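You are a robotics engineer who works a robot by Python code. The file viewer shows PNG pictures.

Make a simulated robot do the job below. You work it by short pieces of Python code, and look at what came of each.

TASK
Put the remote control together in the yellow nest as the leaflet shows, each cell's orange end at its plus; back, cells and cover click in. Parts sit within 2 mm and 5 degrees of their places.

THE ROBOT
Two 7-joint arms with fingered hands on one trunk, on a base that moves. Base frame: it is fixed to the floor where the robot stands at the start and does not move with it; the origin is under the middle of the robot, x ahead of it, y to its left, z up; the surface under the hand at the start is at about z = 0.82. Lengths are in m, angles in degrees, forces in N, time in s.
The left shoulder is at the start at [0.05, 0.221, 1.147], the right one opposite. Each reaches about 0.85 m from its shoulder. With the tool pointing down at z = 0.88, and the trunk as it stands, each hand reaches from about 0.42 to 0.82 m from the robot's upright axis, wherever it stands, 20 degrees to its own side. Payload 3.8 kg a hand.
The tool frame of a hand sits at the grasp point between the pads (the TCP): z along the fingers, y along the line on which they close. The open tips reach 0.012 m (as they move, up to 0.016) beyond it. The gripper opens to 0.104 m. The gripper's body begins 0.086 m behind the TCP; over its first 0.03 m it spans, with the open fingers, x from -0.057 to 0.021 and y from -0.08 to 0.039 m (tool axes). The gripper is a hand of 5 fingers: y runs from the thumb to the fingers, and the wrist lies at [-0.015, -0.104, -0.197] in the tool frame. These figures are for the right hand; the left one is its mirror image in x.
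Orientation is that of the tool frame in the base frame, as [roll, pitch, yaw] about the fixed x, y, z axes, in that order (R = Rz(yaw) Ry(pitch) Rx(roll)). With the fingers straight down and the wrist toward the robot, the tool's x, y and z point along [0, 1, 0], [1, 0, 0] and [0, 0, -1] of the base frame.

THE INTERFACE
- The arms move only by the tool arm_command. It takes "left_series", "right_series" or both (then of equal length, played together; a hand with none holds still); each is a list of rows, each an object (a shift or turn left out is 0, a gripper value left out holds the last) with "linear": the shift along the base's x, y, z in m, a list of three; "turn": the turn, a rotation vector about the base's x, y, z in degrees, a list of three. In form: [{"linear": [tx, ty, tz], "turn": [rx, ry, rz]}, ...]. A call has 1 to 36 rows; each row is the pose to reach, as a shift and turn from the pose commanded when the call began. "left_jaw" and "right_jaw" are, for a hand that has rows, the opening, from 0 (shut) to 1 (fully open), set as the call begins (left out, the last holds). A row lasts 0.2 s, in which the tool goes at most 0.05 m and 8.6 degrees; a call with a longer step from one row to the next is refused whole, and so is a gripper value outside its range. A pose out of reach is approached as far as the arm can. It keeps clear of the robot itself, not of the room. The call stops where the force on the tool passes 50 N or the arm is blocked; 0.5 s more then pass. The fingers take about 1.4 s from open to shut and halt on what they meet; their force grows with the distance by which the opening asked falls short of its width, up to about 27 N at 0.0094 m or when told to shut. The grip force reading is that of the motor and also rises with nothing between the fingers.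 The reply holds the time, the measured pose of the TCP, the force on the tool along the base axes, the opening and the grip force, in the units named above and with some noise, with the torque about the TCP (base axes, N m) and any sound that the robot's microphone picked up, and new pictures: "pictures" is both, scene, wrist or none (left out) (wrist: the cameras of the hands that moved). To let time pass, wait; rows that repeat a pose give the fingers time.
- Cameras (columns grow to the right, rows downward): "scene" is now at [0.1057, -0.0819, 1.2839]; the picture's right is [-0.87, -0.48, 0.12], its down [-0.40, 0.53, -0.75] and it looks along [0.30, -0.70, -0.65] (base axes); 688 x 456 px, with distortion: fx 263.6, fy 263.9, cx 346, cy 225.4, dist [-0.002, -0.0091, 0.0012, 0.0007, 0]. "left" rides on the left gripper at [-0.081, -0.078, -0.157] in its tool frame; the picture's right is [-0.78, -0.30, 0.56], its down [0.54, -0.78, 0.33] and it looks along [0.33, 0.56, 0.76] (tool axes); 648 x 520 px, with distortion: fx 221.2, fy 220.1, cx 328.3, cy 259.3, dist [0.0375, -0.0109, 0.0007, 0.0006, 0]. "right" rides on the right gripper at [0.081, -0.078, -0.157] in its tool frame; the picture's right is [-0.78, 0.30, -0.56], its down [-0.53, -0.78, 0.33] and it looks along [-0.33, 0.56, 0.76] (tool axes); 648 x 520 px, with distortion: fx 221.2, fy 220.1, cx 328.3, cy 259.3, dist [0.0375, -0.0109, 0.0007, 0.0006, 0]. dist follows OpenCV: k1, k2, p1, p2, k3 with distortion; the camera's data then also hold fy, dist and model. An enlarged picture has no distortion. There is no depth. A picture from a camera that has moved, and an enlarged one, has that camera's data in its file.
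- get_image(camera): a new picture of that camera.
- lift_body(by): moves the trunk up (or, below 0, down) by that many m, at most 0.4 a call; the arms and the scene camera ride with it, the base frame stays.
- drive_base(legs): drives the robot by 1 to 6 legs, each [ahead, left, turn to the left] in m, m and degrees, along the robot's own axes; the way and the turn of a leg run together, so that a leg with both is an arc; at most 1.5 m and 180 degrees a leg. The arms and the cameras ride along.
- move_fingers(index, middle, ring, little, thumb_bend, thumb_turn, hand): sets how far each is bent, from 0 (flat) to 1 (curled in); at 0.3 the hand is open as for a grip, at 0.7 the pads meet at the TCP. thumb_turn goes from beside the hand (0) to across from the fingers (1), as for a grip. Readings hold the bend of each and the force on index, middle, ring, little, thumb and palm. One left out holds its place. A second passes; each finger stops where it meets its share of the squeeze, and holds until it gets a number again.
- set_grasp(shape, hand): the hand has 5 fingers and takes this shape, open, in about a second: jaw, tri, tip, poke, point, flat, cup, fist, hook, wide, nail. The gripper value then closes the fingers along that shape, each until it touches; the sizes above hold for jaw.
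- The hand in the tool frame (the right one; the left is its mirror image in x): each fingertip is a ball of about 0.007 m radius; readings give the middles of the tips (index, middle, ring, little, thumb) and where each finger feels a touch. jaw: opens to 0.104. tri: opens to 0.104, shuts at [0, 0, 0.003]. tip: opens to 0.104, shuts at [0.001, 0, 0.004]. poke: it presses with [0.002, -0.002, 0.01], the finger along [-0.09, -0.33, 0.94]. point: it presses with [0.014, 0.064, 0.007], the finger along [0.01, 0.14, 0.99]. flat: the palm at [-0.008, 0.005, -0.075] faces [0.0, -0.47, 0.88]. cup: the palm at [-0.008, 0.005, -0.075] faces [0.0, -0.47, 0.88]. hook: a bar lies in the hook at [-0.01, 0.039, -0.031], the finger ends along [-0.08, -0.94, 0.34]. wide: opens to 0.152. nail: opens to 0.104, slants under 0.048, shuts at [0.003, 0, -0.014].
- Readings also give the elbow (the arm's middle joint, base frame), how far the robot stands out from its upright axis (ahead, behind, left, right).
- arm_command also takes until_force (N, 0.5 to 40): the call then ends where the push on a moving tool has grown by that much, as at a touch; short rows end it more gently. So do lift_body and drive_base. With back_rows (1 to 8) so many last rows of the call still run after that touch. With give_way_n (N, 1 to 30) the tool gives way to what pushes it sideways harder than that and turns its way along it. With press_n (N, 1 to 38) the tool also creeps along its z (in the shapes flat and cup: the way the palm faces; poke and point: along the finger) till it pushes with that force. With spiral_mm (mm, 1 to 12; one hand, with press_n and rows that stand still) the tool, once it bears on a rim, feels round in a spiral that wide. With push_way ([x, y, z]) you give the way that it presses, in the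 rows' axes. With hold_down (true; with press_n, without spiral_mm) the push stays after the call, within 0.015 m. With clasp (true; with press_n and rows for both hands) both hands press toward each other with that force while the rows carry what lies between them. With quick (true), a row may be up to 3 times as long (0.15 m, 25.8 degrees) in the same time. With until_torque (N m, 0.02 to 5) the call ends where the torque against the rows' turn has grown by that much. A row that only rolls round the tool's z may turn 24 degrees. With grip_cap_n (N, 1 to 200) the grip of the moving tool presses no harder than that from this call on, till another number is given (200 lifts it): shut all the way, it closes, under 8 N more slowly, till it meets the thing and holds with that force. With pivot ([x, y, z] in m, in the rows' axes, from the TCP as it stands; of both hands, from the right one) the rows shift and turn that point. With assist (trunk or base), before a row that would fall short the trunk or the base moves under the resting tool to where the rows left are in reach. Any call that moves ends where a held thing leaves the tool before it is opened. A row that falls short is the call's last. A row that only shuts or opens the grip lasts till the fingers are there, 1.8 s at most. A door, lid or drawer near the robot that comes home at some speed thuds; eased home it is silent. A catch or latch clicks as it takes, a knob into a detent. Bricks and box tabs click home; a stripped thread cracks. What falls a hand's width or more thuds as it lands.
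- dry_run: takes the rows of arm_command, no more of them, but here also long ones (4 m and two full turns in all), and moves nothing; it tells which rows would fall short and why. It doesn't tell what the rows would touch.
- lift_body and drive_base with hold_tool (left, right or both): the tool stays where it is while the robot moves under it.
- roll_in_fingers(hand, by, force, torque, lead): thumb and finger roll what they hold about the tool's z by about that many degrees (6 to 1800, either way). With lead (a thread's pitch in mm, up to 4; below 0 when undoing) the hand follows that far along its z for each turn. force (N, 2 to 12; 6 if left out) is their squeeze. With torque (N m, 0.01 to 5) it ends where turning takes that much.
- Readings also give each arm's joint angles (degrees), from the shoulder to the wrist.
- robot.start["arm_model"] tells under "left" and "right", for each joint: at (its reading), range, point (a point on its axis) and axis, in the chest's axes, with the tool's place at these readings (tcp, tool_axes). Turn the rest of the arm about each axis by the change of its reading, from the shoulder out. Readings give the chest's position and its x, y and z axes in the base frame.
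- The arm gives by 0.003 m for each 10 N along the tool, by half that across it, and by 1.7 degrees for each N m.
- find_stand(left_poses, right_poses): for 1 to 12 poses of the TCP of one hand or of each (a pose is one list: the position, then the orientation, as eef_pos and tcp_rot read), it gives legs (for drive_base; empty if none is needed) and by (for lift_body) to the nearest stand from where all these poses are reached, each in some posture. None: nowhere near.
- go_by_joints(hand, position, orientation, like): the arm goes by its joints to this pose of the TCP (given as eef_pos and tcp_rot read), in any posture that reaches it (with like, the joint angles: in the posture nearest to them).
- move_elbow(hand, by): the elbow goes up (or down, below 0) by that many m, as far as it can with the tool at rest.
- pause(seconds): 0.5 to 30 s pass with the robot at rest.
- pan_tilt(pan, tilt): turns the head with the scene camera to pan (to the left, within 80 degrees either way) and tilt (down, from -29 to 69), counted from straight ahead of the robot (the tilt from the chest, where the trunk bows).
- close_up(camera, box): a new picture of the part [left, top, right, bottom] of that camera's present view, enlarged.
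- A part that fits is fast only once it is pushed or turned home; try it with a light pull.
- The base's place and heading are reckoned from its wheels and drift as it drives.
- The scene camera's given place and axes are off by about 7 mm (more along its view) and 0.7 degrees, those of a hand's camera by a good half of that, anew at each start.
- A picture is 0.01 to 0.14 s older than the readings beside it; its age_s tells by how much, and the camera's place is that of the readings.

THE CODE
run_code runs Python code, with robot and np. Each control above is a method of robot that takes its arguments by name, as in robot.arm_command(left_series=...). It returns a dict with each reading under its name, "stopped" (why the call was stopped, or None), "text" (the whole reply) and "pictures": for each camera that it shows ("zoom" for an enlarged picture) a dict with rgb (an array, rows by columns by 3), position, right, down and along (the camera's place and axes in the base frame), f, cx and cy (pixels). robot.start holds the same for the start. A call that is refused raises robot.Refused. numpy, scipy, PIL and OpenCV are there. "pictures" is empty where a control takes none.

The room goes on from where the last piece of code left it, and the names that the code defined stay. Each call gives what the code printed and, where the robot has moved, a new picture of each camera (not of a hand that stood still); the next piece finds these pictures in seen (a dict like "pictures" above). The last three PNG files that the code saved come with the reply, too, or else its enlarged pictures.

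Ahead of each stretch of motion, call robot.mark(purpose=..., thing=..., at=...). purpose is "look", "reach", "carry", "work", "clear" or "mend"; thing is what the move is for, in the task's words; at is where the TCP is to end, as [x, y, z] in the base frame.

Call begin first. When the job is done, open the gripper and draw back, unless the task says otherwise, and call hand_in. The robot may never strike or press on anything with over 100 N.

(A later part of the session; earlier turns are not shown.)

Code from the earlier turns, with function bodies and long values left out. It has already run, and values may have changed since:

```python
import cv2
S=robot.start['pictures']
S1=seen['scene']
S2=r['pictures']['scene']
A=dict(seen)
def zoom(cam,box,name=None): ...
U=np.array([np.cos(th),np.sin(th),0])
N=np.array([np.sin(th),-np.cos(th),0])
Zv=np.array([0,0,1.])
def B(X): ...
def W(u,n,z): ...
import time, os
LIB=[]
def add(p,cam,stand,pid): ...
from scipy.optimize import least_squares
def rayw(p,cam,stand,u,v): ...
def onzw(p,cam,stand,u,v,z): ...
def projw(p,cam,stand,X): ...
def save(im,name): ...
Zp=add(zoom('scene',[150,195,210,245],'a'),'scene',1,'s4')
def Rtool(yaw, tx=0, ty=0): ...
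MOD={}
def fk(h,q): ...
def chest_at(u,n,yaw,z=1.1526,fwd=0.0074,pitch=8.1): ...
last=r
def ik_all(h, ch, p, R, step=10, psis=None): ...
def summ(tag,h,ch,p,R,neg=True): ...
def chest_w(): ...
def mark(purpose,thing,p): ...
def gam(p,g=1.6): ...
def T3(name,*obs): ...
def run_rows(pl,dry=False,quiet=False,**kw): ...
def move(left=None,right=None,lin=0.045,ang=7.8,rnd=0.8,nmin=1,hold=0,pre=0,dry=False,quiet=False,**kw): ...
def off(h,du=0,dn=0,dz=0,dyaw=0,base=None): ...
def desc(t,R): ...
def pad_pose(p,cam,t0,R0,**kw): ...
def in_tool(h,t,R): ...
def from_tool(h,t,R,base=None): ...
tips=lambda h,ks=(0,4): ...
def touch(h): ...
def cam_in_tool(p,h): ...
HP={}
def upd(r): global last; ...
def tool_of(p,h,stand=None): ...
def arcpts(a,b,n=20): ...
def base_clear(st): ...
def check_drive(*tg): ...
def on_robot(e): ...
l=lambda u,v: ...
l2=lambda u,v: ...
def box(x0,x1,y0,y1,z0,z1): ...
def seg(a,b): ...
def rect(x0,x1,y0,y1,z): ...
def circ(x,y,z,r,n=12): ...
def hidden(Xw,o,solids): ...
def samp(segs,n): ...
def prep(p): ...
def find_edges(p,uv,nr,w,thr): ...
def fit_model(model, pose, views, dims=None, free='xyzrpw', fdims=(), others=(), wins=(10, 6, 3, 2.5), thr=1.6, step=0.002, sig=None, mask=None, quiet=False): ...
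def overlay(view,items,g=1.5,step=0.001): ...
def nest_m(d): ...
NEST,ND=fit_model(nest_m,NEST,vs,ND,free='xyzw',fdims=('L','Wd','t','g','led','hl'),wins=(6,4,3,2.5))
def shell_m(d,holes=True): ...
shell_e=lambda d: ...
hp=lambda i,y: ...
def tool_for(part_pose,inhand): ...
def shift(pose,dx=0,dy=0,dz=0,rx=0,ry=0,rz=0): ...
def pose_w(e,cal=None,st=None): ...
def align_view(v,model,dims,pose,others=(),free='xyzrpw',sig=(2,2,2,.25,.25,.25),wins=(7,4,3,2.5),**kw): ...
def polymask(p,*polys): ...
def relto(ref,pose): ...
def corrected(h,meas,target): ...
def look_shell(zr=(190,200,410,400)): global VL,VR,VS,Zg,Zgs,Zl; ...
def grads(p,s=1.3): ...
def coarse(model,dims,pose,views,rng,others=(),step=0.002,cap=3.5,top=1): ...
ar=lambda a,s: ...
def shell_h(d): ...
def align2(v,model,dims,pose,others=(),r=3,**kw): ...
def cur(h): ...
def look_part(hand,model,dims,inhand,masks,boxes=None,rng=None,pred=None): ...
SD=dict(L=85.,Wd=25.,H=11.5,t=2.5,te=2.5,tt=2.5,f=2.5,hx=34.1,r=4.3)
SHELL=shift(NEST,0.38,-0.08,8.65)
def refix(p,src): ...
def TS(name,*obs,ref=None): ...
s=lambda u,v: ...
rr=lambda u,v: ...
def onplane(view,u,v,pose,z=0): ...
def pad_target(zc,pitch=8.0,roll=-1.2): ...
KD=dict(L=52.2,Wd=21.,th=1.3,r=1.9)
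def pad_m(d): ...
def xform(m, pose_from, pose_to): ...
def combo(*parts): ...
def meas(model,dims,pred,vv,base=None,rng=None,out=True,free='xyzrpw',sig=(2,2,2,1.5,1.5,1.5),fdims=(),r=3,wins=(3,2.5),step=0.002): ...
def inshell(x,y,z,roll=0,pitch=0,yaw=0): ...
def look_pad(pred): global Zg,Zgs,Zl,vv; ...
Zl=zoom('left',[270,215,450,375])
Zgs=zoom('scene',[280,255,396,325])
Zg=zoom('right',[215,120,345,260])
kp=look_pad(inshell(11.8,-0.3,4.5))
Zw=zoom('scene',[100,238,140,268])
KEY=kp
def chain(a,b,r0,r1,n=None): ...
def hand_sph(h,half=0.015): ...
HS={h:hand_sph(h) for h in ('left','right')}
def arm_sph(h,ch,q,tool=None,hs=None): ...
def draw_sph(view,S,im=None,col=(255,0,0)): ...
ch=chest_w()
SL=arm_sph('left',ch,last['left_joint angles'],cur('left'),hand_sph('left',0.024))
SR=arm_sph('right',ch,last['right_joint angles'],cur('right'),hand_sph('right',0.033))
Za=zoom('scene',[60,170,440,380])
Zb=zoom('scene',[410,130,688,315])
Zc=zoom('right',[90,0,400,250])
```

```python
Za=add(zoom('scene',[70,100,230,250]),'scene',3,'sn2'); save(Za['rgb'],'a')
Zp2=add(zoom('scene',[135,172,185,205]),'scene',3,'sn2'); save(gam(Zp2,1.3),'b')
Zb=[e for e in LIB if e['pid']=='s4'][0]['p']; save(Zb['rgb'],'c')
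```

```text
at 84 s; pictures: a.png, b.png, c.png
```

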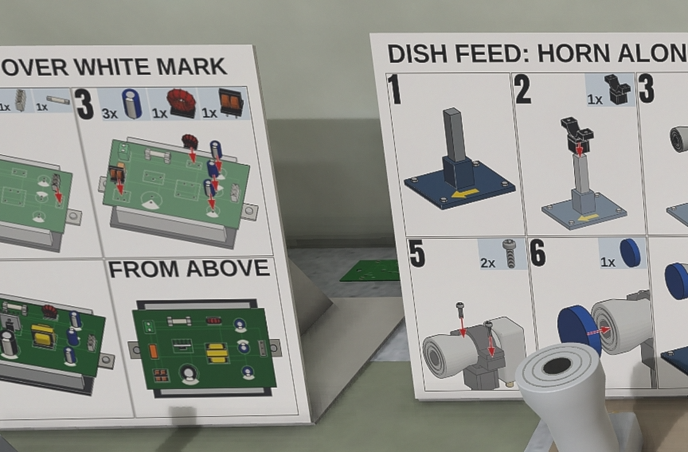

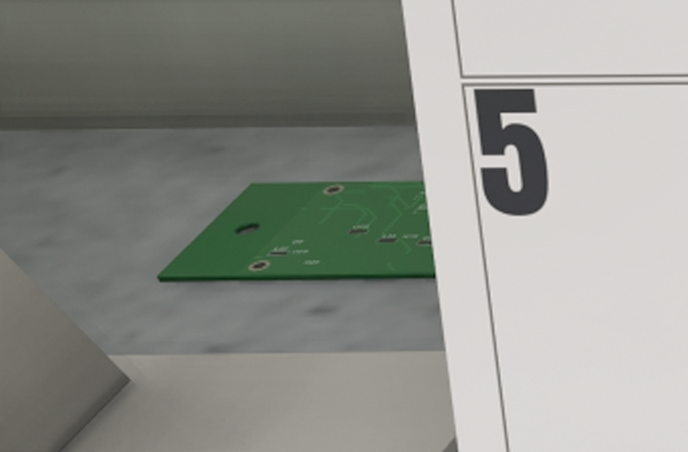

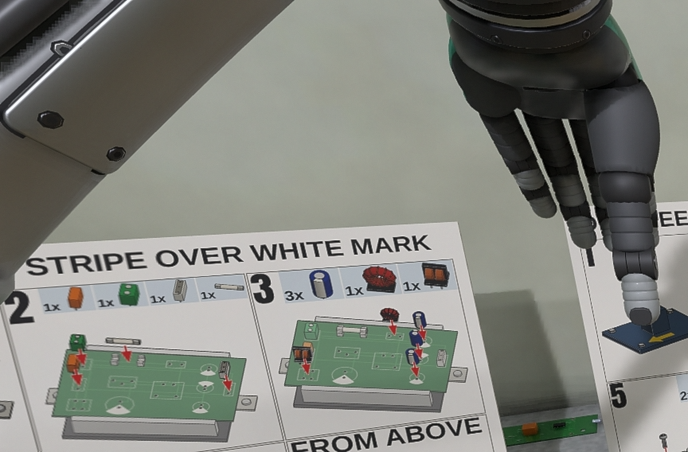

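```python
T3('L1 top right',(Za,'scene',3,252,44),(Zb,'scene',1,458,222),(S1,'scene',0,253,217))
T3('L2 top left',(Za,'scene',3,370,33),(Zb,'scene',1,565,209))
print('L1 bottom right',B(onzw(Za,'scene',3,311,423,0.8225)),'L2 bottom left',B(onzw(Za,'scene',3,417,399,0.8225)))
print('strut foot',B(onzw(Zp2,'scene',3,130,381,0.8215)),'plate back',B(onzw(Zp2,'scene',3,300,353,0.8215)),'table back',B(onzw(Zp2,'scene',3,200,128,0.8195)),'wall?',B(onzw(Zp2,'scene',3,200,117,0.8195)))
print('pcb tail',[B(onzw(Zp2,'scene',3,*q,0.8212)) for q in [(158,277),(251,183),(247,229)]])
print('pcb IR',[B(onzw(Zp,'scene',1,*q,0.8212)) for q in [(494,266),(497,207),(450,258)]])
print('block foot',[B(onzw(Zp,'scene',1,*q,0.8212)) for q in [(255,275),(303,271)]])
o,d=rayw(Zp,'scene',1,278,250);o=B(o);d=B(d);nf=B(onzw(Zp,'scene',1,279,273,0.8212))[1]; top=o+d*(nf-o[1])/d[1]; print('block top front',top,'back',B(onzw(Zp,'scene',1,276,235,top[2])))
Zw_=Zw; print('window',[B(onzw(Zw,'scene',3,*q,0.8200)) for q in [(362,301),(391,288)]])
o,d=rayw(Zw,'scene',3,335,269);o=B(o);d=B(d);f_=B(onzw(Zw,'scene',3,362,301,0.82)); tt=((f_[:2]-o[:2])@d[:2])/(d[:2]@d[:2]); top=o+d*tt; print('top',top,[B(onzw(Zw,'scene',3,*q,top[2])) for q in [(335,269),(363,253),(320,191),(291,206)]])
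Zq=zoom('scene',[140,150,200,190]); save(gam(Zq,1.5),'a')
save(gam(Zp,1.3),'b')
```

```text
L1 top right [ 135.1  911.6 1083.8] [0.4, 1.3, 1.7]
L2 top left [  57.6  935.9 1083.4] [1.0, 1.0]
L1 bottom right [0.134  0.7613 0.8225] L2 bottom left [0.0599 0.7907 0.8225]
strut foot [0.2166 0.9406 0.8215] plate back [0.1847 0.9513 0.8215] table back [0.2643 1.0544 0.8195] wall? [0.2672 1.0598 0.8195]
pcb tail [array([0.2345, 0.9838, 0.8212]), array([0.2354, 1.0253, 0.8212]), array([0.2252, 1.0045, 0.8212])]
pcb IR [array([0.0914, 0.9832, 0.8212]), array([0.092 , 1.0255, 0.8212]), array([0.1055, 0.9933, 0.8212])]
block foot [array([0.1651, 1.0011, 0.8212]), array([0.1506, 0.9991, 0.8212])]
block top front [0.1559 1.0001 0.8301] back [0.1575 1.011  0.8301]
window [array([0.1381, 0.7028, 0.82  ]), array([0.1352, 0.7056, 0.82  ])]
top [0.1382 0.7027 0.8277] [array([0.1382, 0.7027, 0.8277]), array([0.1359, 0.7062, 0.8277]), array([0.1519, 0.7206, 0.8277]), array([0.1545, 0.7171, 0.8277])]
at 84 s; pictures: a.png, b.png
```

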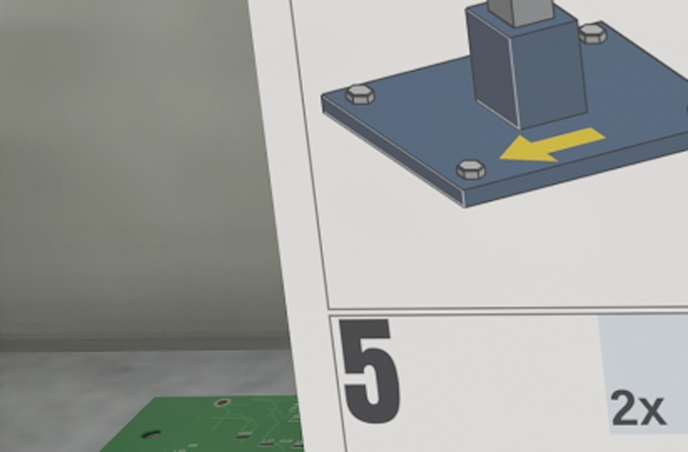

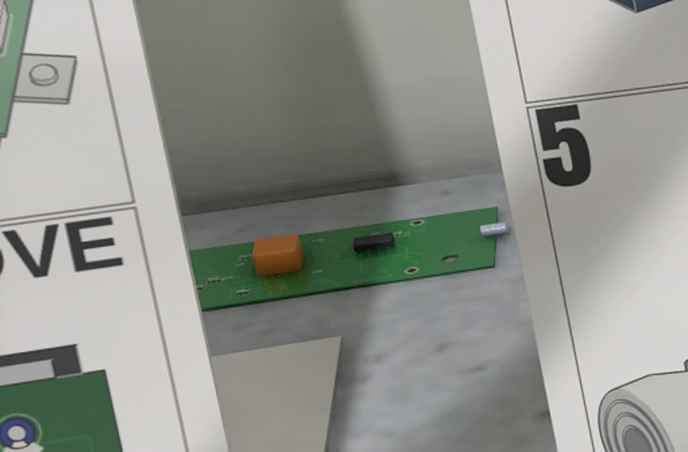

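```python
sp1=[e for e in LIB if e['pid']=='sp1' and e['p'].get('dist') is not None][0]['p']; lp1=[e for e in LIB if e['pid']=='lp1' and e['p'].get('dist') is not None][0]['p']
A_=np.zeros((2,2));b_=np.zeros(2)
for v in [(S2,'scene',0,417,90),(sp1,'scene',2,275,75),(lp1,'left',2,200,108),(S['left'],'left',0,438,8),(S['right'],'right',0,440,65),(S['scene'],'scene',0,72,60)]:
    o,d=rayw(*v);o=B(o)[:2];d=B(d)[:2];d/=np.linalg.norm(d);M=np.eye(2)-np.outer(d,d);A_+=M;b_+=M@o; print(o,d)
print('corner',np.linalg.solve(A_,b_))
def hand_sph(h,half=0.015):
    S=[]
    for x in (0.005,-0.018,-0.041): S.append(chain((x,0.02,-0.085),(x*0.7-0.004,-0.033,-0.124),0.017,0.019))
    S.append(chain((-0.015,-0.05,-0.143),(-0.015,-0.072,-0.165),0.03,0.03,3))
    S.append(chain((-0.015,-0.082,-0.175),(-0.015,-0.104,-0.197),0.027,0.027,2))
    S+=[chain((0.008,0.028,-0.075),(0.005,0.028+half*0.5,-0.036),0.011,0.011),chain((0.005,0.028+half*0.5,-0.036),(0,half+0.007,0.003),0.010,0.007)]
    S+=[chain((-0.003,-0.035,-0.1),(0,-0.025-half*0.6,-0.06),0.018,0.015),chain((0,-0.025-half*0.6,-0.06),(0,-half-0.008,0.002),0.012,0.008)]
    for x in (-0.012,-0.03,-0.046): S+=[chain((x,0.026,-0.075),(x,0.018,-0.036),0.011,0.011),chain((x,0.018,-0.036),(x,-0.008,-0.04),0.01,0.01)]
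    S+=[np.array([[0.085,-0.085,-0.167,0.021]]),chain((0.08,-0.085,-0.17),(0.01,-0.085,-0.178),0.012,0.012)]
    S=np.vstack(S)
    if h=='left': S[:,0]*=-1
    return S
HS={h:hand_sph(h,0.012) for h in ('left','right')}
def arm_sph(h,ch,q,tool=None,hs=None):
    x,Rx,P,Ax=fk(h,q); P=P@ch[1].T+ch[0]; Ax=Ax@ch[1].T; p,R=tool or (ch[0]+ch[1]@x,ch[1]@Rx)
    hs=HS[h] if hs is None else hs; Hn=np.c_[hs[:,:3]@R.T+p,hs[:,3]]
    wr=P[5]; f=(P[4]-wr)/np.linalg.norm(P[4]-wr)
    return dict(hand=Hn,wrist=chain(wr-0.012*Ax[5],wr+0.012*Ax[5],0.029,0.029,3),fore=np.vstack([chain(wr+0.03*f,wr+0.18*f,0.023,0.024),chain(wr+0.18*f,wr+0.27*f,0.028,0.03)]),elbow=np.array([[*P[3],0.075]]),upper=chain(P[3],P[1],0.045,0.065))
def slab(u0,u1,a,b,th):
    a=np.array(a);b=np.array(b);d=b-a;L=np.linalg.norm(d);d/=L;nr=np.array([d[1],-d[0]])
    c=(a+b)/2+nr*th/2; return np.array([(u0+u1)/2,*c]),np.array([[1,0,0],[0,*d],[0,*nr]]),np.array([(u1-u0)/2,L/2,th/2])
def aab(u0,u1,n0,n1,z0,z1): return np.array([u0+u1,n0+n1,z0+z1])/2,np.eye(3),np.array([u1-u0,n1-n0,z1-z0])/2
OBS=dict(L1=slab(0.134,0.555,(0.759,0.82),(0.912,1.085),0.005),L2=slab(-0.36,0.059,(0.788,0.82),(0.938,1.085),0.005),L3=slab(-0.88,-0.455,(0.775,0.82),(0.93,1.088),0.005),
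 strut=aab(0.215,0.475,0.85,0.942,0.82,0.99),wall=aab(-2,2,1.06,1.5,0,2),post=aab(0.218,0.25,0.632,0.664,0.82,0.95),postfoot=aab(0.21,0.26,0.625,0.672,0.82,0.865),horn=aab(-0.17,-0.115,0.65,0.705,0.82,0.94),L4=slab(0.8,1.0,(-0.3,0.82),(-0.29,1.09),0.7))
OBS['L4']=aab(0.83,1.0,-0.1,0.42,0.82,1.09)
def clear(S,skip=()):
    S=np.vstack(list(S.values())) if isinstance(S,dict) else S; P=B(S[:,:3]); best=(9,None,None)
    for k,(c,Rm,hw) in OBS.items():
        if k in skip: continue
        q=np.abs((P-c)@Rm.T)-hw; d=np.linalg.norm(np.maximum(q,0),axis=1)+np.minimum(q.max(1),0)-S[:,3]; i=d.argmin()
        if d[i]<best[0]: best=(d[i],k,P[i].round(3))
    return best
def handonly(h,p,R,hs=None):
    hs=HS[h] if hs is None else hs; return np.c_[hs[:,:3]@R.T+p,hs[:,3]]
BL=W(0.157,1.0045,0.8275)
for h in ('right','left'):
  for yaw in (0,90,-90,180):
    res=[]
    for tx in (-6,0,6):
        for ty in range(-45,46,5):
            R=Rtool(yaw,tx,ty); p=BL-R@np.array([0,0,0.003]); S_=handonly(h,p,R); c=clear(S_); low=(S_[S_[:,3]>0.0095,2]-S_[S_[:,3]>0.0095,3]).min()
            if low>0.83: res.append((round(c[0],3),tx,ty,c[1],B(p+R@np.array([-0.015 if h=='right' else 0.015,-0.104,-0.197])).round(3)))
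    res.sort(key=lambda t:-t[0]); print(h,yaw,[r_ for r_ in res if r_[1]==0][:3],res[0])
```

```text
[0.1542 0.0793] [0.712  0.7022]
[0.3086 0.3928] [0.7849 0.6196]
[0.6405 0.4446] [0.636  0.7717]
[0.4501 0.2891] [0.6752 0.7376]
[0.1831 0.4502] [0.8509 0.5254]
[0.0699 0.1222] [0.7597 0.6503]
corner [1.128  1.0345]
right 0 [(np.float64(0.005), 0, 15, 'L2', array([0.091, 0.9  , 1.017])), (np.float64(-0.001), 0, 10, 'strut', array([0.107, 0.9  , 1.022])), (np.float64(-0.009), 0, 5, 'L1', array([0.125, 0.9  , 1.025]))] (np.float64(0.007), 6, 10, 'wall', array([0.107, 0.921, 1.032]))
right 90 [(np.float64(-0.002), 0, -5, 'L2', array([0.053, 1.002, 1.028])), (np.float64(-0.002), 0, 0, 'wall', array([0.053, 1.019, 1.028])), (np.float64(-0.007), 0, -10, 'L2', array([0.053, 0.985, 1.027]))] (np.float64(0.007), 6, -15, 'L2', array([0.074, 0.967, 1.034]))
right -90 [(np.float64(-0.02), 0, 10, 'wall', array([0.261, 0.955, 1.022])), (np.float64(-0.025), 0, 15, 'strut', array([0.261, 0.938, 1.017])), (np.float64(-0.035), 0, 5, 'wall', array([0.261, 0.972, 1.025]))] (np.float64(-0.02), -6, 10, 'wall', array([0.281, 0.955, 1.01 ]))
right 180 [(np.float64(-0.075), 0, -45, 'wall', array([0.026, 1.108, 0.98 ])), (np.float64(-0.075), 0, -40, 'wall', array([0.04 , 1.108, 0.99 ])), (np.float64(-0.075), 0, -35, 'wall', array([0.055, 1.108, 1.   ]))] (np.float64(-0.054), 6, -15, 'wall', array([0.12 , 1.087, 1.034]))
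left 0 [(np.float64(0.009), 0, 20, 'L1', array([0.103, 0.9  , 1.021])), (np.float64(0.0), 0, 25, 'L2', array([0.086, 0.9  , 1.015])), (np.float64(-0.006), 0, 15, 'L1', array([0.12 , 0.9  , 1.025]))] (np.float64(0.009), 0, 20, 'L1', array([0.103, 0.9  , 1.021]))
left 90 [(np.float64(-0.004), 0, -15, 'wall', array([0.053, 0.938, 1.017])), (np.float64(-0.009), 0, -20, 'L2', array([0.053, 0.922, 1.01 ])), (np.float64(-0.019), 0, -25, 'L2', array([0.053, 0.906, 1.002]))] (np.float64(-0.003), -6, -20, 'L2', array([0.034, 0.922, 0.998]))
left -90 [(np.float64(-0.01), 0, -5, 'wall', array([0.261, 1.037, 1.025])), (np.float64(-0.013), 0, 0, 'strut', array([0.261, 1.019, 1.028])), (np.float64(-0.021), 0, -10, 'wall', array([0.261, 1.054, 1.022]))] (np.float64(-0.006), 6, 0, 'strut', array([0.24 , 1.019, 1.037]))
left 180 [(np.float64(-0.075), 0, -25, 'wall', array([0.059, 1.108, 1.002])), (np.float64(-0.075), 0, -20, 'wall', array([0.075, 1.108, 1.01 ])), (np.float64(-0.075), 0, -15, 'wall', array([0.091, 1.108, 1.017]))] (np.float64(-0.054), 6, -5, 'wall', array([0.125, 1.087, 1.035]))
at 84 s; pictures: none, as the robot has not moved
```

```python
Zwall=zoom('scene',[0,0,380,150]); Zwall_r=zoom('right',[480,0,648,160])
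def wallpatch(v,n,u0,u1,z0,z1,ppm=500):
    uu,zz=np.meshgrid(np.arange(u1,u0,-1/ppm),np.arange(z1,z0,-1/ppm)); X=uu.reshape(-1,1)*U+n*N+zz.reshape(-1,1)*Zv
    uv=projw(*v,X).reshape(*uu.shape,2).astype(np.float32); g=cv2.cvtColor(v[0]['rgb'],cv2.COLOR_RGB2GRAY).astype(np.float32)
    im=np.log(cv2.remap(g,uv[...,0],uv[...,1],cv2.INTER_LINEAR,borderMode=cv2.BORDER_REPLICATE)+5); return cv2.GaussianBlur(im,(0,0),2)-cv2.GaussianBlur(im,(0,0),12)
l2=[e for e in LIB if e['pid']=='l2' and e['p'].get('dist') is not None][0]['p']
prs=[((Zwall,'scene',3),(S1,'scene',0),(-0.3,0.02,1.12,1.4)),((Zwall,'scene',3),(A['scene'],'scene',1),(-0.6,-0.3,1.1,1.3)),((Zwall,'scene',3),(l2,'left',1),(0.1,0.5,1.12,1.35)),((S1,'scene',0),(A['right'],'right',1),(-0.7,-0.35,1.1,1.3))]
for a,b,reg in prs:
    ns=np.arange(1.03,1.13,0.004); sc=[np.corrcoef(wallpatch(a,n,*reg).ravel(),wallpatch(b,n,*reg).ravel())[0,1] for n in ns]
    print(round(ns[int(np.argmax(sc))],3),round(max(sc),2),np.round(sc[::3],2))
```

```text
1.078 0.77 [0.17 0.31 0.51 0.69 0.77 0.67 0.48 0.3  0.18]
1.086 0.64 [0.16 0.26 0.4  0.53 0.62 0.63 0.56 0.44 0.3 ]
1.074 0.84 [0.14 0.28 0.5  0.76 0.82 0.59 0.33 0.17 0.08]
1.082 0.82 [0.42 0.53 0.65 0.75 0.81 0.8  0.7  0.56 0.42]
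at 84 s; pictures: 327_zoom.png, 328_zoom.png
```

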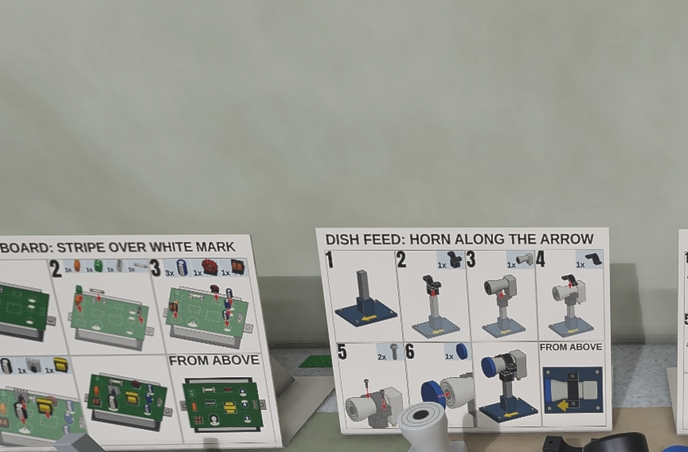

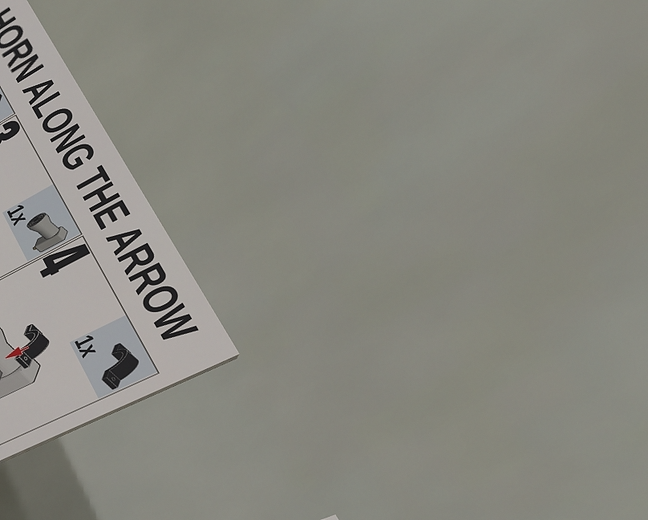

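```python
from scipy.optimize import minimize
OBS['wall']=aab(-2,2,1.074,1.5,0,2)
def dists(S,keys):
    P=B(S[:,:3]); out=[]
    for k in keys:
        c,Rm,hw=OBS[k]; q=np.abs((P-c)@Rm.T)-hw; out.append(np.linalg.norm(np.maximum(q,0),axis=1)+np.minimum(q.max(1),0)-S[:,3])
    return np.concatenate(out)
def fore_sph(h,ch,p,R,psi):
    m=MOD[h]; sh=ch[0]+ch[1]@m['pt'][1]; wr=p+R@np.array([-0.015 if h=='right' else 0.015,-0.104,-0.197]); d=wr-sh; L=min(np.linalg.norm(d),0.6215); dn=d/np.linalg.norm(d)
    a=(0.329**2+L*L-0.2935**2)/(2*L); rr_=np.sqrt(max(0.329**2-a*a,0)); dw=-Zv+dn*dn[2]; dw/=np.linalg.norm(dw); sd=np.cross(dn,dw)*(1 if h=='left' else -1)
    el=wr-dn*a+rr_*(np.cos(np.radians(psi))*dw+np.sin(np.radians(psi))*sd); f=(el-wr)/0.329
    ax7=R@np.array([0,0.6,0.8]); ax=np.cross(f,ax7); ax/=np.linalg.norm(ax)
    return np.vstack([chain(wr-0.012*ax,wr+0.012*ax,0.029,0.029,3),chain(wr+0.03*f,wr+0.18*f,0.023,0.024,8),chain(wr+0.2*f,wr+0.27*f,0.028,0.03,3),[[*el,0.075]]])
def opt_path(h,ch,g,zs,held=None,psis=(45,85),keys=('L1','L2','strut','wall','post'),hs=None,end=None,want=0.02):
    # g=(u,n,yaw,tx,ty) at zs[0]
    g=np.array(g,float); sc=np.array([0.01,0.01,6,4,4]); hs=HS[h] if hs is None else hs
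    if held is not None: hs=np.vstack([hs,held])
    def S_at(v,z):
        p=W(v[0],v[1],z);R=Rtool(*v[2:]); return np.vstack([handonly(h,p,R,hs)]+[fore_sph(h,ch,p,R,ps) for ps in psis])
    def res(x):
        V=np.vstack([g,g+x.reshape(-1,5)*sc]); out=[]
        for k in range(1,len(zs)):
            for s in (0.5,1):
                d=dists(S_at(V[k-1]*(1-s)+V[k]*s,zs[k-1]*(1-s)+zs[k]*s),keys); out.append(np.sqrt((np.maximum(want-d,0)**4).sum()+1e-20)/want**2*6)
        D=np.diff((V-g)/sc,axis=0)/np.sqrt(np.diff(zs)/0.03)[:,None]
        e=[] if end is None else (V[-1]-end)/sc*np.array([0.3,0.3,0.3,0.3,0.3])
        return np.r_[out,0.25*D.ravel(),0.25*np.diff(D,axis=0).ravel(),e]
    o=least_squares(res,np.zeros(5*(len(zs)-1)),max_nfev=25); V=np.vstack([g,g+o.x.reshape(-1,5)*sc])
    return V,[clear(S_at(v,z),skip=[k for k in OBS if k not in keys]) for v,z in zip(V,zs)]
def held_sph(R,p,pts,r): return np.c_[(np.array(pts)-p)@R,np.full(len(pts),r)]
zs=np.array([0.8305,0.85,0.875,0.90,0.925,0.95,0.98,1.02,1.06,1.10,1.13])
P2=(0.25,0.28,25); ch=chest_at(*P2); PATHS={}
for nm,g in dict(A=(0.157,1.0045,0,0,14),B=(0.157,1.0045,90,4,-8)).items():
    R=Rtool(*g[2:]); held=held_sph(R,W(0.157,1.0045,0.8305),[W(u,n,0.821) for u in np.linspace(0.09,0.235,12) for n in (0.984,1.025)],0.004)
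    t0=time.time(); V,cl=opt_path('right',ch,g,zs,held); PATHS[nm]=V; print(nm,time.time()-t0)
    for v,z,c in zip(V,zs,cl):
        o=[(a,q) for a,q in ik_all('right',ch,W(v[0],v[1],z),Rtool(*v[2:])) if q[5]<0]
        print(z,v.round(3),round(c[0],3),c[1],c[2],'psi',(min(a for a,q in o),max(a for a,q in o)) if o else None,[q.round(0) for a,q in o if a==70][:1])
```

```text
A 10.368728399276733
0.8305 [ 0.157  1.004  0.     0.    14.   ] -0.004 L2 [0.084 0.906 1.019] psi (-60, 150) [array([ 47.,  58., -40.,  84.,  49., -54.,  49.])]
0.85 [ 0.157  1.009 -1.353  0.89  13.631] -0.002 L1 [0.109 0.901 1.038] psi (-60, 150) [array([ 51.,  58., -42.,  84.,  50., -58.,  50.])]
0.875 [ 0.152  1.009 -4.77   1.602 14.93 ] -0.0 L1 [0.105 0.9   1.063] psi (-60, 150) [array([ 53.,  60., -41.,  85.,  51., -61.,  54.])]
0.9 [ 0.154  1.012 -1.75   8.154 12.979] 0.004 L2 [0.087 0.939 1.102] psi (-60, 150) [array([ 65.,  58., -49.,  78.,  60., -68.,  46.])]
0.925 [ 0.156  1.008  0.34   3.435 14.081] 0.012 L2 [0.101 0.946 1.085] psi (-60, 150) [array([ 62.,  61., -46.,  84.,  59., -66.,  46.])]
0.95 [ 0.156  1.005  0.428  0.337 14.173] 0.014 L1 [0.104 0.945 1.096] psi (-60, 150) [array([ 62.,  63., -44.,  88.,  58., -66.,  48.])]
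0.98 [ 0.157  1.004  0.002 -0.003 14.001] 0.025 wall [0.153 1.038 1.016] psi (-60, 150) [array([ 68.,  64., -47.,  89.,  60., -69.,  49.])]
1.02 [ 0.157  1.004 -0.    -0.    14.   ] 0.025 wall [0.153 1.038 1.056] psi (-60, 150) [array([ 76.,  64., -51.,  88.,  63., -73.,  48.])]
1.06 [ 0.157  1.005 -0.     0.    14.   ] 0.024 wall [0.153 1.039 1.096] psi (-60, 140) [array([ 85.,  64., -56.,  86.,  66., -76.,  47.])]
1.1 [ 0.157  1.005  0.     0.    14.   ] 0.024 wall [0.153 1.039 1.136] psi (-60, 140) [array([ 94.,  63., -61.,  83.,  69., -79.,  46.])]
1.13 [ 0.157  1.005  0.    -0.    14.   ] 0.024 wall [0.153 1.039 1.166] psi (-60, 140) [array([101.,  61., -65.,  80.,  71., -81.,  45.])]
B 9.442002534866333
0.8305 [ 0.157  1.004 90.     4.    -8.   ] -0.022 L2 [0.045 0.924 1.046] psi (-60, 160) [array([ 69.,  48., -55.,  50.,  97., -70., -77.])]
0.85 [  0.185   1.018 113.584  21.231 -19.267] 0.001 L1 [0.113 0.916 1.057] psi (-60, 140) [array([ 74.,  44., -59.,  55.,  84., -74., -94.])]
0.875 [  0.166   1.01  107.883  14.889  -6.437] 0.012 L2 [0.09  0.929 1.099] psi (-60, 140) [array([ 84.,  38., -64.,  36.,  91., -85., -91.])]
0.9 [  0.161   1.006 102.663  15.523  -6.777] 0.014 L1 [0.099 0.913 1.073] psi (-60, 140) [array([ 84.,  43., -63.,  45.,  90., -85., -82.])]
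0.925 [ 0.16   1.003 91.527  9.817 -7.949] 0.016 L2 [0.07  0.925 1.12 ] psi (-60, 130) [array([ 82.,  49., -60.,  55.,  93., -80., -69.])]
0.95 [ 0.157  1.004 89.824  4.387 -8.058] 0.018 wall [0.178 1.045 0.991] psi (-60, 130) [array([ 83.,  52., -60.,  56.,  99., -79., -68.])]
0.98 [ 0.157  1.004 90.011  3.887 -8.046] 0.018 wall [0.178 1.045 1.021] psi (-60, 130) [array([ 88.,  52., -62.,  55., 101., -81., -68.])]
1.02 [ 0.157  1.004 90.047  3.989 -8.043] 0.018 wall [0.178 1.045 1.061] psi (-60, 130) [array([ 94.,  52., -66.,  53., 102., -85., -67.])]
1.06 [ 0.157  1.004 90.046  4.001 -8.043] 0.018 wall [0.178 1.045 1.101] psi (-60, 130) [array([101.,  50., -69.,  50., 103., -88., -66.])]
1.1 [ 0.157  1.004 90.045  4.    -8.043] 0.018 wall [0.178 1.045 1.141] psi (-60, 130) [array([107.,  47., -73.,  44., 105., -91., -67.])]
1.13 [ 0.157  1.004 90.037  4.    -8.035] 0.018 wall [0.178 1.045 1.171] psi (-60, 130) [array([112.,  44., -75.,  38., 106., -94., -68.])]
at 84 s; pictures: none, as the robot has not moved
```

```python
def wrist_sph(wr,ax):
    a=np.cross(ax,[0.3,0.2,1]);a/=np.linalg.norm(a);b=np.cross(ax,a); an=np.arange(8)*np.pi/4
    return np.array([[*(wr+s*ax+0.016*(np.cos(t)*a+np.sin(t)*b)),0.011] for s in (-0.015,0,0.015) for t in an])
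def arm_sph(h,ch,q,tool=None,hs=None):
    x,Rx,P,Ax=fk(h,q); P=P@ch[1].T+ch[0]; Ax=Ax@ch[1].T; p,R=tool or (ch[0]+ch[1]@x,ch[1]@Rx)
    hs=HS[h] if hs is None else hs; Hn=np.c_[hs[:,:3]@R.T+p,hs[:,3]]
    wr=P[5]; f=(P[4]-wr)/np.linalg.norm(P[4]-wr)
    return dict(hand=Hn,wrist=wrist_sph(wr,Ax[5]),fore=np.vstack([chain(wr+0.04*f,wr+0.18*f,0.021,0.023),chain(wr+0.18*f,wr+0.27*f,0.026,0.028)]),elbow=np.array([[*P[3],0.075]]),upper=chain(P[3],P[1],0.045,0.065))
def fore_sph(h,ch,p,R,psi):
    m=MOD[h]; sh=ch[0]+ch[1]@m['pt'][1]; wr=p+R@np.array([-0.015 if h=='right' else 0.015,-0.104,-0.197]); d=wr-sh; L=min(np.linalg.norm(d),0.6215); dn=d/np.linalg.norm(d)
    a=(0.329**2+L*L-0.2935**2)/(2*L); rr_=np.sqrt(max(0.329**2-a*a,0)); dw=-Zv+dn*dn[2]; dw/=np.linalg.norm(dw); sd=np.cross(dn,dw)*(1 if h=='left' else -1)
    el=wr-dn*a+rr_*(np.cos(np.radians(psi))*dw+np.sin(np.radians(psi))*sd); f=(el-wr)/0.329
    ax7=R@np.array([0,0.707,0.707]); ax=np.cross(f,ax7); ax/=np.linalg.norm(ax)
    return np.vstack([wrist_sph(wr,ax),chain(wr+0.04*f,wr+0.18*f,0.021,0.023,10),chain(wr+0.2*f,wr+0.27*f,0.026,0.028,3),[[*el,0.075]]])
for h in HS:
    S_=HS[h]; m=(np.abs(S_[:,1]+0.09)<0.02)&(S_[:,3]==0.027); S_[m,3]=0.024; S_[S_[:,3]==0.03,3]=0.028
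print(MOD['right']['R'].T@MOD['right']['ax'][6])
ch=chest_w()
SL=arm_sph('left',ch,last['left_joint angles'],cur('left')); SR=arm_sph('right',ch,last['right_joint angles'],cur('right'))
Za=zoom('scene',[240,200,440,335]); Zb=zoom('scene',[480,130,688,270])
save(draw_sph((Za,'scene',3),np.vstack(list(SL.values()))),'a');save(draw_sph((Zb,'scene',3),np.vstack(list(SR.values()))),'b')
res=[]
for st in [(0.25,0.28,25),(0.25,0.22,25),(0.28,0.25,45),(0.3,0.22,45),(0.28,0.25,60),(0.28,0.3,15)]:
    ch=chest_at(*st); best={}
    for fam,yaws,tys in (('A',(-10,0,10),range(4,22,2)),('B',(80,90,100),range(-20,1,3))):
        for yaw in yaws:
          for tx in (0,3):
            for ty in tys:
                R=Rtool(yaw,tx,ty);p=W(0.157,1.0045,0.8305); wr=p+R@np.array([-0.015,-0.104,-0.197])
                if np.linalg.norm(wr-ch[0]-ch[1]@MOD['right']['pt'][1])>0.605: continue
                hd=dists(handonly('right',p,R),('L1','L2','strut','wall')).min()
                for psi in (20,40,60,80):
                    c=min(hd,min(dists(fore_sph('right',ch,p,R,psi+e),('L1','L2','post','horn')).min() for e in (-10,10)))
                    if c>best.get((fam,psi),(-1,))[0]: best[(fam,psi)]=(round(c,4),yaw,tx,ty)
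    print(st,{k:tuple(float(x) for x in v) for k,v in best.items()})
```

```text
[0.0001 0.6018 0.7986]
(0.25, 0.28, 25) {('A', 20): (0.0078, -10.0, 3.0, 18.0), ('A', 40): (0.0036, 10.0, 3.0, 8.0), ('A', 60): (0.0036, 10.0, 3.0, 8.0), ('A', 80): (0.0064, 0.0, 3.0, 12.0), ('B', 20): (-0.016, 80.0, 3.0, -20.0), ('B', 40): (-0.0182, 80.0, 3.0, -20.0), ('B', 60): (-0.0182, 80.0, 3.0, -20.0), ('B', 80): (-0.0166, 80.0, 3.0, -20.0)}
(0.25, 0.22, 25) {('A', 20): (0.0084, -10.0, 3.0, 18.0), ('A', 40): (0.0073, -10.0, 3.0, 18.0), ('A', 60): (0.0066, -10.0, 3.0, 18.0), ('A', 80): (0.0064, 0.0, 3.0, 12.0), ('B', 20): (-0.0103, 80.0, 3.0, -20.0), ('B', 40): (-0.012, 80.0, 3.0, -20.0), ('B', 60): (-0.0121, 80.0, 3.0, -20.0), ('B', 80): (-0.0121, 80.0, 3.0, -20.0)}
(0.28, 0.25, 45) {('A', 20): (0.0092, -10.0, 3.0, 18.0), ('A', 40): (0.0076, -10.0, 3.0, 18.0), ('A', 60): (0.0066, -10.0, 3.0, 18.0), ('A', 80): (0.0064, 0.0, 3.0, 12.0), ('B', 20): (-0.0103, 80.0, 3.0, -20.0), ('B', 40): (-0.0148, 80.0, 3.0, -20.0), ('B', 60): (-0.0148, 80.0, 3.0, -20.0), ('B', 80): (-0.0148, 80.0, 3.0, -20.0)}
(0.3, 0.22, 45) {('A', 20): (0.0086, -10.0, 3.0, 18.0), ('A', 40): (0.0084, -10.0, 3.0, 18.0), ('A', 60): (0.0072, -10.0, 3.0, 18.0), ('A', 80): (0.0065, -10.0, 3.0, 18.0), ('B', 20): (-0.007, 80.0, 3.0, -20.0), ('B', 40): (-0.0107, 80.0, 3.0, -20.0), ('B', 60): (-0.0116, 80.0, 3.0, -20.0), ('B', 80): (-0.0116, 80.0, 3.0, -20.0)}
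(0.28, 0.25, 60) {('A', 20): (0.008, -10.0, 3.0, 18.0), ('A', 40): (0.0086, -10.0, 3.0, 18.0), ('A', 60): (0.0072, -10.0, 3.0, 18.0), ('A', 80): (0.0064, 0.0, 3.0, 12.0), ('B', 20): (-0.0024, 100.0, 3.0, -2.0), ('B', 40): (-0.0115, 100.0, 3.0, -2.0), ('B', 60): (-0.0129, 80.0, 3.0, -20.0), ('B', 80): (-0.0129, 80.0, 3.0, -20.0)}
(0.28, 0.3, 15) {('A', 20): (0.008, -10.0, 3.0, 18.0), ('A', 40): (0.0068, -10.0, 3.0, 18.0), ('A', 60): (0.0064, 0.0, 3.0, 12.0), ('A', 80): (0.0064, 0.0, 3.0, 12.0), ('B', 20): (-0.0143, 80.0, 3.0, -20.0), ('B', 40): (-0.0169, 80.0, 3.0, -20.0), ('B', 60): (-0.0169, 80.0, 3.0, -20.0), ('B', 80): (-0.0155, 80.0, 3.0, -20.0)}
at 84 s; pictures: a.png, b.png
```

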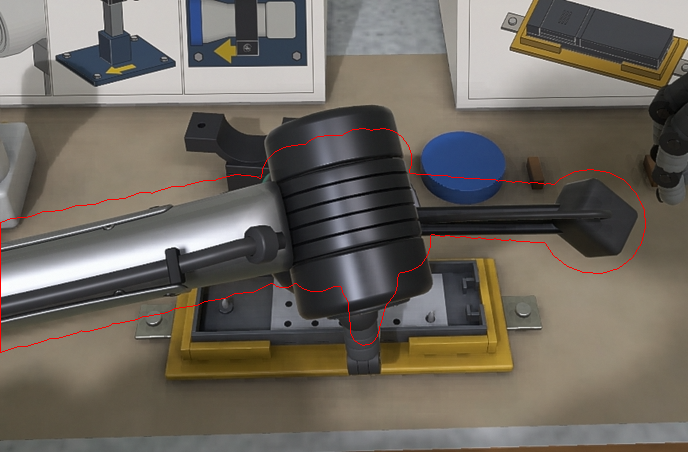

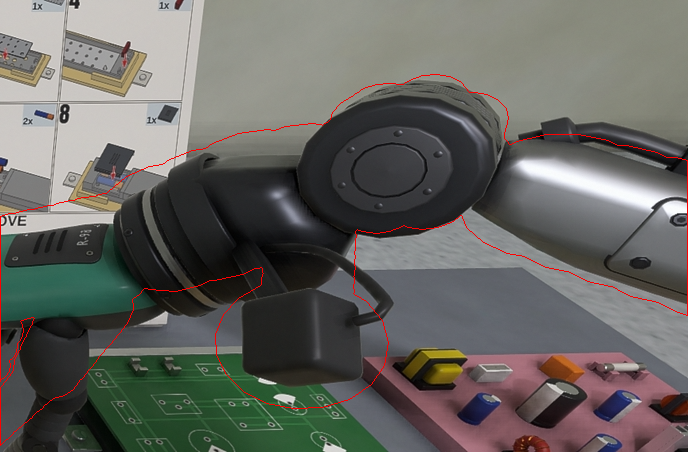

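```python
def wrist_sph(wr,ax):
    a=np.cross(ax,[0.3,0.2,1]);a/=np.linalg.norm(a);b=np.cross(ax,a); an=np.arange(10)*np.pi/5
    return np.array([[*(wr+s*ax+0.018*(np.cos(t)*a+np.sin(t)*b)),0.009] for s in (-0.026,-0.013,0,0.013,0.026) for t in an])
def fore_sph(h,ch,p,R,psi):
    m=MOD[h]; sh=ch[0]+ch[1]@m['pt'][1]; wr=p+R@np.array([-0.015 if h=='right' else 0.015,-0.104,-0.197]); d=wr-sh; L=min(np.linalg.norm(d),0.6215); dn=d/np.linalg.norm(d)
    a=(0.329**2+L*L-0.2935**2)/(2*L); rr_=np.sqrt(max(0.329**2-a*a,0)); dw=-Zv+dn*dn[2]; dw/=np.linalg.norm(dw); sd=np.cross(dn,dw)*(1 if h=='left' else -1)
    el=wr-dn*a+rr_*(np.cos(np.radians(psi))*dw+np.sin(np.radians(psi))*sd); f=(el-wr)/0.329
    ax7=R@np.array([0,0.6,0.8]); ax=np.cross(f,ax7); ax/=np.linalg.norm(ax)
    return np.vstack([wrist_sph(wr,ax),chain(wr+0.04*f,wr+0.18*f,0.021,0.023,10),chain(wr+0.2*f,wr+0.27*f,0.026,0.028,3),[[*el,0.075]]])
for h in HS:
    S_=HS[h]; m=S_[:,3]==0.021; S_[m,1:]=(-0.083,-0.165,0.02)
OBS['strut']=slab(0.215,0.475,(0.936,0.82),(0.86,1.0),0.006)
for st in [(0.25,0.28,25),(0.25,0.22,25),(0.28,0.25,45),(0.2,0.28,0),(0.1,0.25,10),(0.15,0.3,25)]:
    ch=chest_at(*st); best={}
    for tx in (3,7):
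        for yaw in (-10,0,10):
            for ty in range(2,22,2):
                R=Rtool(yaw,tx,ty);p=W(0.157,1.0045,0.830)-R@np.array([0,0,0.0035]); wr=p+R@np.array([-0.015,-0.104,-0.197])
                if np.linalg.norm(wr-ch[0]-ch[1]@MOD['right']['pt'][1])>0.605: continue
                hd=dists(handonly('right',p,R),('L1','L2','strut','wall')).min()
                for psi in (30,55,80):
                    c=min(hd,min(dists(fore_sph('right',ch,p,R,psi+e),('L1','L2','post','horn')).min() for e in (-10,10)))
                    if c>best.get((tx,psi),(-1,))[0]: best[(tx,psi)]=(round(c,4),yaw,ty)
    print(st,{k:tuple(float(x) for x in v) for k,v in best.items()})
print('B, elbow low')
for st in [(0.28,0.25,60),(0.3,0.25,75),(0.3,0.28,50),(0.3,0.2,60)]:
    ch=chest_at(*st); best={}
    for tx in (3,7):
        for yaw in (80,90,100):
            for ty in range(-12,3,2):
                R=Rtool(yaw,tx,ty);p=W(0.157,1.0045,0.830)-R@np.array([0,0,0.0035]); wr=p+R@np.array([-0.015,-0.104,-0.197])
                if np.linalg.norm(wr-ch[0]-ch[1]@MOD['right']['pt'][1])>0.61: continue
                hd=dists(handonly('right',p,R),('L1','L2','strut','wall')).min()
                for psi in (10,30,55):
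                    c=min(hd,min(dists(fore_sph('right',ch,p,R,psi+e),('L1','L2','post','horn')).min() for e in (-8,8)))
                    if c>best.get((tx,psi),(-1,))[0]: best[(tx,psi)]=(round(c,4),yaw,ty)
    print(st,{k:tuple(float(x) for x in v) for k,v in best.items()})
```

```text
(0.25, 0.28, 25) {(3, 30): (0.0011, 0.0, 12.0), (3, 55): (0.0012, 0.0, 12.0), (3, 80): (0.0001, 0.0, 12.0), (7, 30): (0.0043, 10.0, 8.0), (7, 55): (0.004, 10.0, 6.0), (7, 80): (0.0045, 10.0, 6.0)}
(0.25, 0.22, 25) {(3, 30): (0.0013, 0.0, 12.0), (3, 55): (0.0011, 0.0, 12.0), (3, 80): (0.0012, 0.0, 12.0), (7, 30): (0.0043, 10.0, 6.0), (7, 55): (0.0043, 10.0, 8.0), (7, 80): (0.0048, 10.0, 8.0)}
(0.28, 0.25, 45) {(3, 30): (0.0014, -10.0, 18.0), (3, 55): (0.0012, 0.0, 12.0), (3, 80): (0.0012, 0.0, 12.0), (7, 30): (0.0043, 10.0, 8.0), (7, 55): (0.0045, 10.0, 8.0), (7, 80): (0.0052, 10.0, 8.0)}
(0.2, 0.28, 0) {(3, 30): (-0.0, -10.0, 18.0), (3, 55): (-0.0009, -10.0, 18.0), (3, 80): (-0.0014, -10.0, 18.0)}
(0.1, 0.25, 10) {}
(0.15, 0.3, 25) {(3, 30): (-0.0184, -10.0, 2.0), (3, 55): (-0.0161, -10.0, 2.0), (3, 80): (0.0001, -10.0, 18.0), (7, 30): (-0.0103, -10.0, 4.0), (7, 55): (-0.0094, -10.0, 2.0), (7, 80): (0.0003, 0.0, 10.0)}
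B, elbow low
(0.28, 0.25, 60) {(3, 10): (0.0047, 100.0, 0.0), (3, 30): (0.0012, 100.0, 2.0), (3, 55): (-0.0071, 100.0, 2.0), (7, 10): (0.0023, 80.0, 2.0), (7, 30): (0.0087, 100.0, 2.0), (7, 55): (0.0, 100.0, 2.0)}
(0.3, 0.25, 75) {(3, 10): (-0.0067, 80.0, 2.0), (3, 30): (0.0046, 90.0, -2.0), (3, 55): (0.0053, 100.0, -2.0), (7, 10): (-0.0167, 80.0, 0.0), (7, 30): (0.0008, 80.0, 0.0), (7, 55): (0.0087, 100.0, -4.0)}
(0.3, 0.28, 50) {(3, 10): (0.0037, 100.0, 2.0), (3, 30): (-0.0092, 100.0, 2.0), (3, 55): (-0.019, 100.0, 2.0), (7, 10): (0.0043, 90.0, -6.0), (7, 30): (-0.0003, 100.0, 2.0), (7, 55): (-0.0111, 100.0, 2.0)}
(0.3, 0.2, 60) {(3, 10): (0.0001, 80.0, -6.0), (3, 30): (-0.0045, 80.0, -4.0), (3, 55): (-0.0086, 80.0, -4.0), (7, 10): (0.006, 90.0, -10.0), (7, 30): (0.0074, 80.0, -4.0), (7, 55): (0.003, 80.0, -4.0)}
at 84 s; pictures: none, as the robot has not moved
```

```python
WIN=(0.1451,0.7117)
for ty in (0,10,15,20,-10):
    R=Rtool(-42,0,ty); print(ty,clear(handonly('left',W(*WIN,0.8315),R,hand_sph('left',0.008))),B(R[:,2]))
for st in [(-0.22,0.13,0),(-0.2,0.15,0),(-0.25,0.15,0),(-0.25,0.15,-10)]:
    ch=chest_at(*st); print(st,'base',round(base_clear(st),3))
    summ('  win','left',ch,(*WIN,0.8315),Rtool(-42,0,12)); summ('  nest','left',ch,(-0.451,0.595,0.845),Rtool(-90,0,12)); summ('  obs','right',ch,(-0.6,0.6,0.93),Rtool(55))
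    for a,q in ik_all('left',ch,W(*WIN,0.8315),Rtool(-42,0,12),psis=(40,70)):
        if q[5]<0: print('     ',a,clear(arm_sph('left',ch,q)))
```

```text
0 (np.float64(0.01271364215911834), 'post', array([0.19 , 0.685, 0.974])) [ 0.  0. -1.]
10 (np.float64(0.023220485997918736), 'L1', array([0.162, 0.751, 0.875])) [ 0.129   0.1162 -0.9848]
15 (np.float64(0.02711965805108717), 'L1', array([0.159, 0.749, 0.878])) [ 0.1923  0.1732 -0.9659]
20 (np.float64(0.029513202398511178), 'L1', array([0.136, 0.724, 0.829])) [ 0.2542  0.2289 -0.9397]
-10 (np.float64(0.007987512492068312), 'L1', array([0.171, 0.76 , 0.859])) [-0.129  -0.1162 -0.9848]
(-0.22, 0.13, 0) base 0.14
  win psi -60 160 best 70 [ 44.  60. -36.  86.  76. -54. -36.] m 58.0 elbow [0.24 0.29 1.03]
  nest psi 10 140 best 80 [ 83.  -2. -90.  73.  75. -47. -19.] m 21.0 elbow [-0.04  0.46  1.07]
  obs psi 20 160 best 90 [ 76.  86. -69.  98. 116. -63. -51.] m 46.0 elbow [-0.73  0.23  1.14]
      40 (np.float64(0.024735645432175612), 'L1', array([0.161, 0.75 , 0.876]))
      70 (np.float64(0.024750699279669625), 'L1', array([0.161, 0.75 , 0.876]))
(-0.2, 0.15, 0) base 0.114
  win psi -50 160 best 60 [ 32.  54. -20.  93.  67. -61. -33.] m 51.0 elbow [0.25 0.29 0.99]
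  nest psi 10 140 best 80 [ 83.  -5. -91.  73.  72. -48. -14.] m 18.0 elbow [-0.03  0.48  1.07]
  obs psi 20 190 best 90 [ -9.  88.  15.  99. 117. -64. -54.] m 45.0 elbow [-0.71  0.22  1.14]
      40 (np.float64(0.02473352130481703), 'L1', array([0.161, 0.75 , 0.876]))
      70 (np.float64(0.02474894604454485), 'L1', array([0.161, 0.75 , 0.876]))
(-0.25, 0.15, 0) base 0.124
  win psi -60 160 best 70 [ 36.  63. -27.  87.  79. -55. -40.] m 57.0 elbow [0.22 0.29 1.03]
  nest psi 0 160 best 80 [ 82.   5. -90.  84.  71. -48. -13.] m 28.0 elbow [-0.03  0.48  1.07]
  obs psi 20 160 best 70 [ 14.  72.   3. 106.  98. -75. -41.] m 38.0 elbow [-0.75  0.23  1.06]
      40 (np.float64(0.024732871873136355), 'L1', array([0.161, 0.75 , 0.876]))
      70 (np.float64(0.024745762893833328), 'L1', array([0.161, 0.75 , 0.876]))
(-0.25, 0.15, -10) base 0.073
  win psi -60 170 best 60 [  2.  57.  15.  95.  72. -63. -43.] m 49.0 elbow [0.2  0.29 0.99]
  nest psi -10 150 best 80 [ 81.  19. -88.  94.  65. -50.  -5.] m 42.0 elbow [-0.02  0.52  1.06]
  obs psi 10 130 best 80 [ 70.  69. -60.  98. 105. -67. -43.] m 46.0 elbow [-0.76  0.23  1.1 ]
      40 (np.float64(0.024721644436717777), 'L1', array([0.161, 0.75 , 0.876]))
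      70 (np.float64(0.024724749479942628), 'L1', array([0.161, 0.75 , 0.876]))
at 84 s; pictures: none, as the robot has not moved
```

```python
summ('win','left',chest_w(),(*WIN,0.8315),Rtool(-42,0,12))
r=move(left=[off('left',0,0,0.035),(W(-0.30,0.56,0.92),Rtool(-8))],quiet=True)
mark('reach','red window',W(*WIN,0.8315))
r=upd(robot.set_grasp(shape='tip',hand='left'))
wp=[(W(-0.12,0.545,0.95),Rtool(-20,0,4)),(W(0.07,0.63,0.93),Rtool(-38,0,10)),(W(*WIN,0.868),Rtool(-42,0,12))]
pl=move(left=wp,dry=True)
print(min(clear(handonly('left',p,R,hand_sph('left',0.03)))[0] for p,R in pl['left']))
r=move(left=wp,left_jaw=0.2,grip_cap_n=200,pictures='both'); touch('left')
Zl=zoom('left',[285,245,385,345]); save(gam(Zl,1.3),'a')
Zs=zoom('scene',[90,220,150,270]); save(gam(Zs,1.3),'b')
Zgs=zoom('scene',[280,262,396,325]); Zg=zoom('right',[215,100,345,260]); vv=[(Zgs,'scene',3),(Zg,'right',3)]
base_m=combo((nest_m(ND),NEST),(shell_e(SD),SHELL))
KEY=meas(pad_m,KD,KEY,vv,out=False,rng=dict(x=ar(1.5,0.5),y=ar(1.5,0.5),z=ar(2,0.5),r=ar(1.4,1.4)))
save(overlay(vv[0],[(pad_m(KD),KEY),(base_m({}),SHELL)]),'c')
```

```text
win psi -60 120 best 40 [ 55.  44. -13.  45.  70. -71. -74.] m 43.0 elbow [0.05 0.32 1.02]
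rows 13 every row is in reach
0.03289874962287917
t 89.6 stopped: None
  left [0.1467 0.7117 0.8684] yaw -41.6 tilt [ 0.1 11.9] F [-0.1 -0.1 -0.1] w 0.021 g 0.0 ff [0.0, 0.1, 0.1, 0.1, 0.0, 0.0] 
     q [73.0, 59.6, -60.9, 49.7, 104.2, -59.3, -68.5] elb [0.088 0.307 1.087]
  > left joints allow a turn about the tool's z of: [20.0, -170.0]
left tips [[-0.0003, 0.0174, 0.004], [0.0091, -0.0042, -0.0471], [0.0251, -0.0074, -0.0546], [0.0375, -0.0081, -0.0614], [0.0004, -0.0184, 0.0024]] []
fit [-382.6  595.3  831.9] yaw -89.73 pitch(x end up) 0.0 roll(y side up) -0.7 {} n 454 inl 0.88 med 0.42
pred [11.03  0.08  4.28 -1.41 -0.14 -0.36] 
meas [11.12  0.38  4.07 -0.73 -0.02 -0.33]
at 90 s; pictures: scene, left, a.png, b.png, c.png
```

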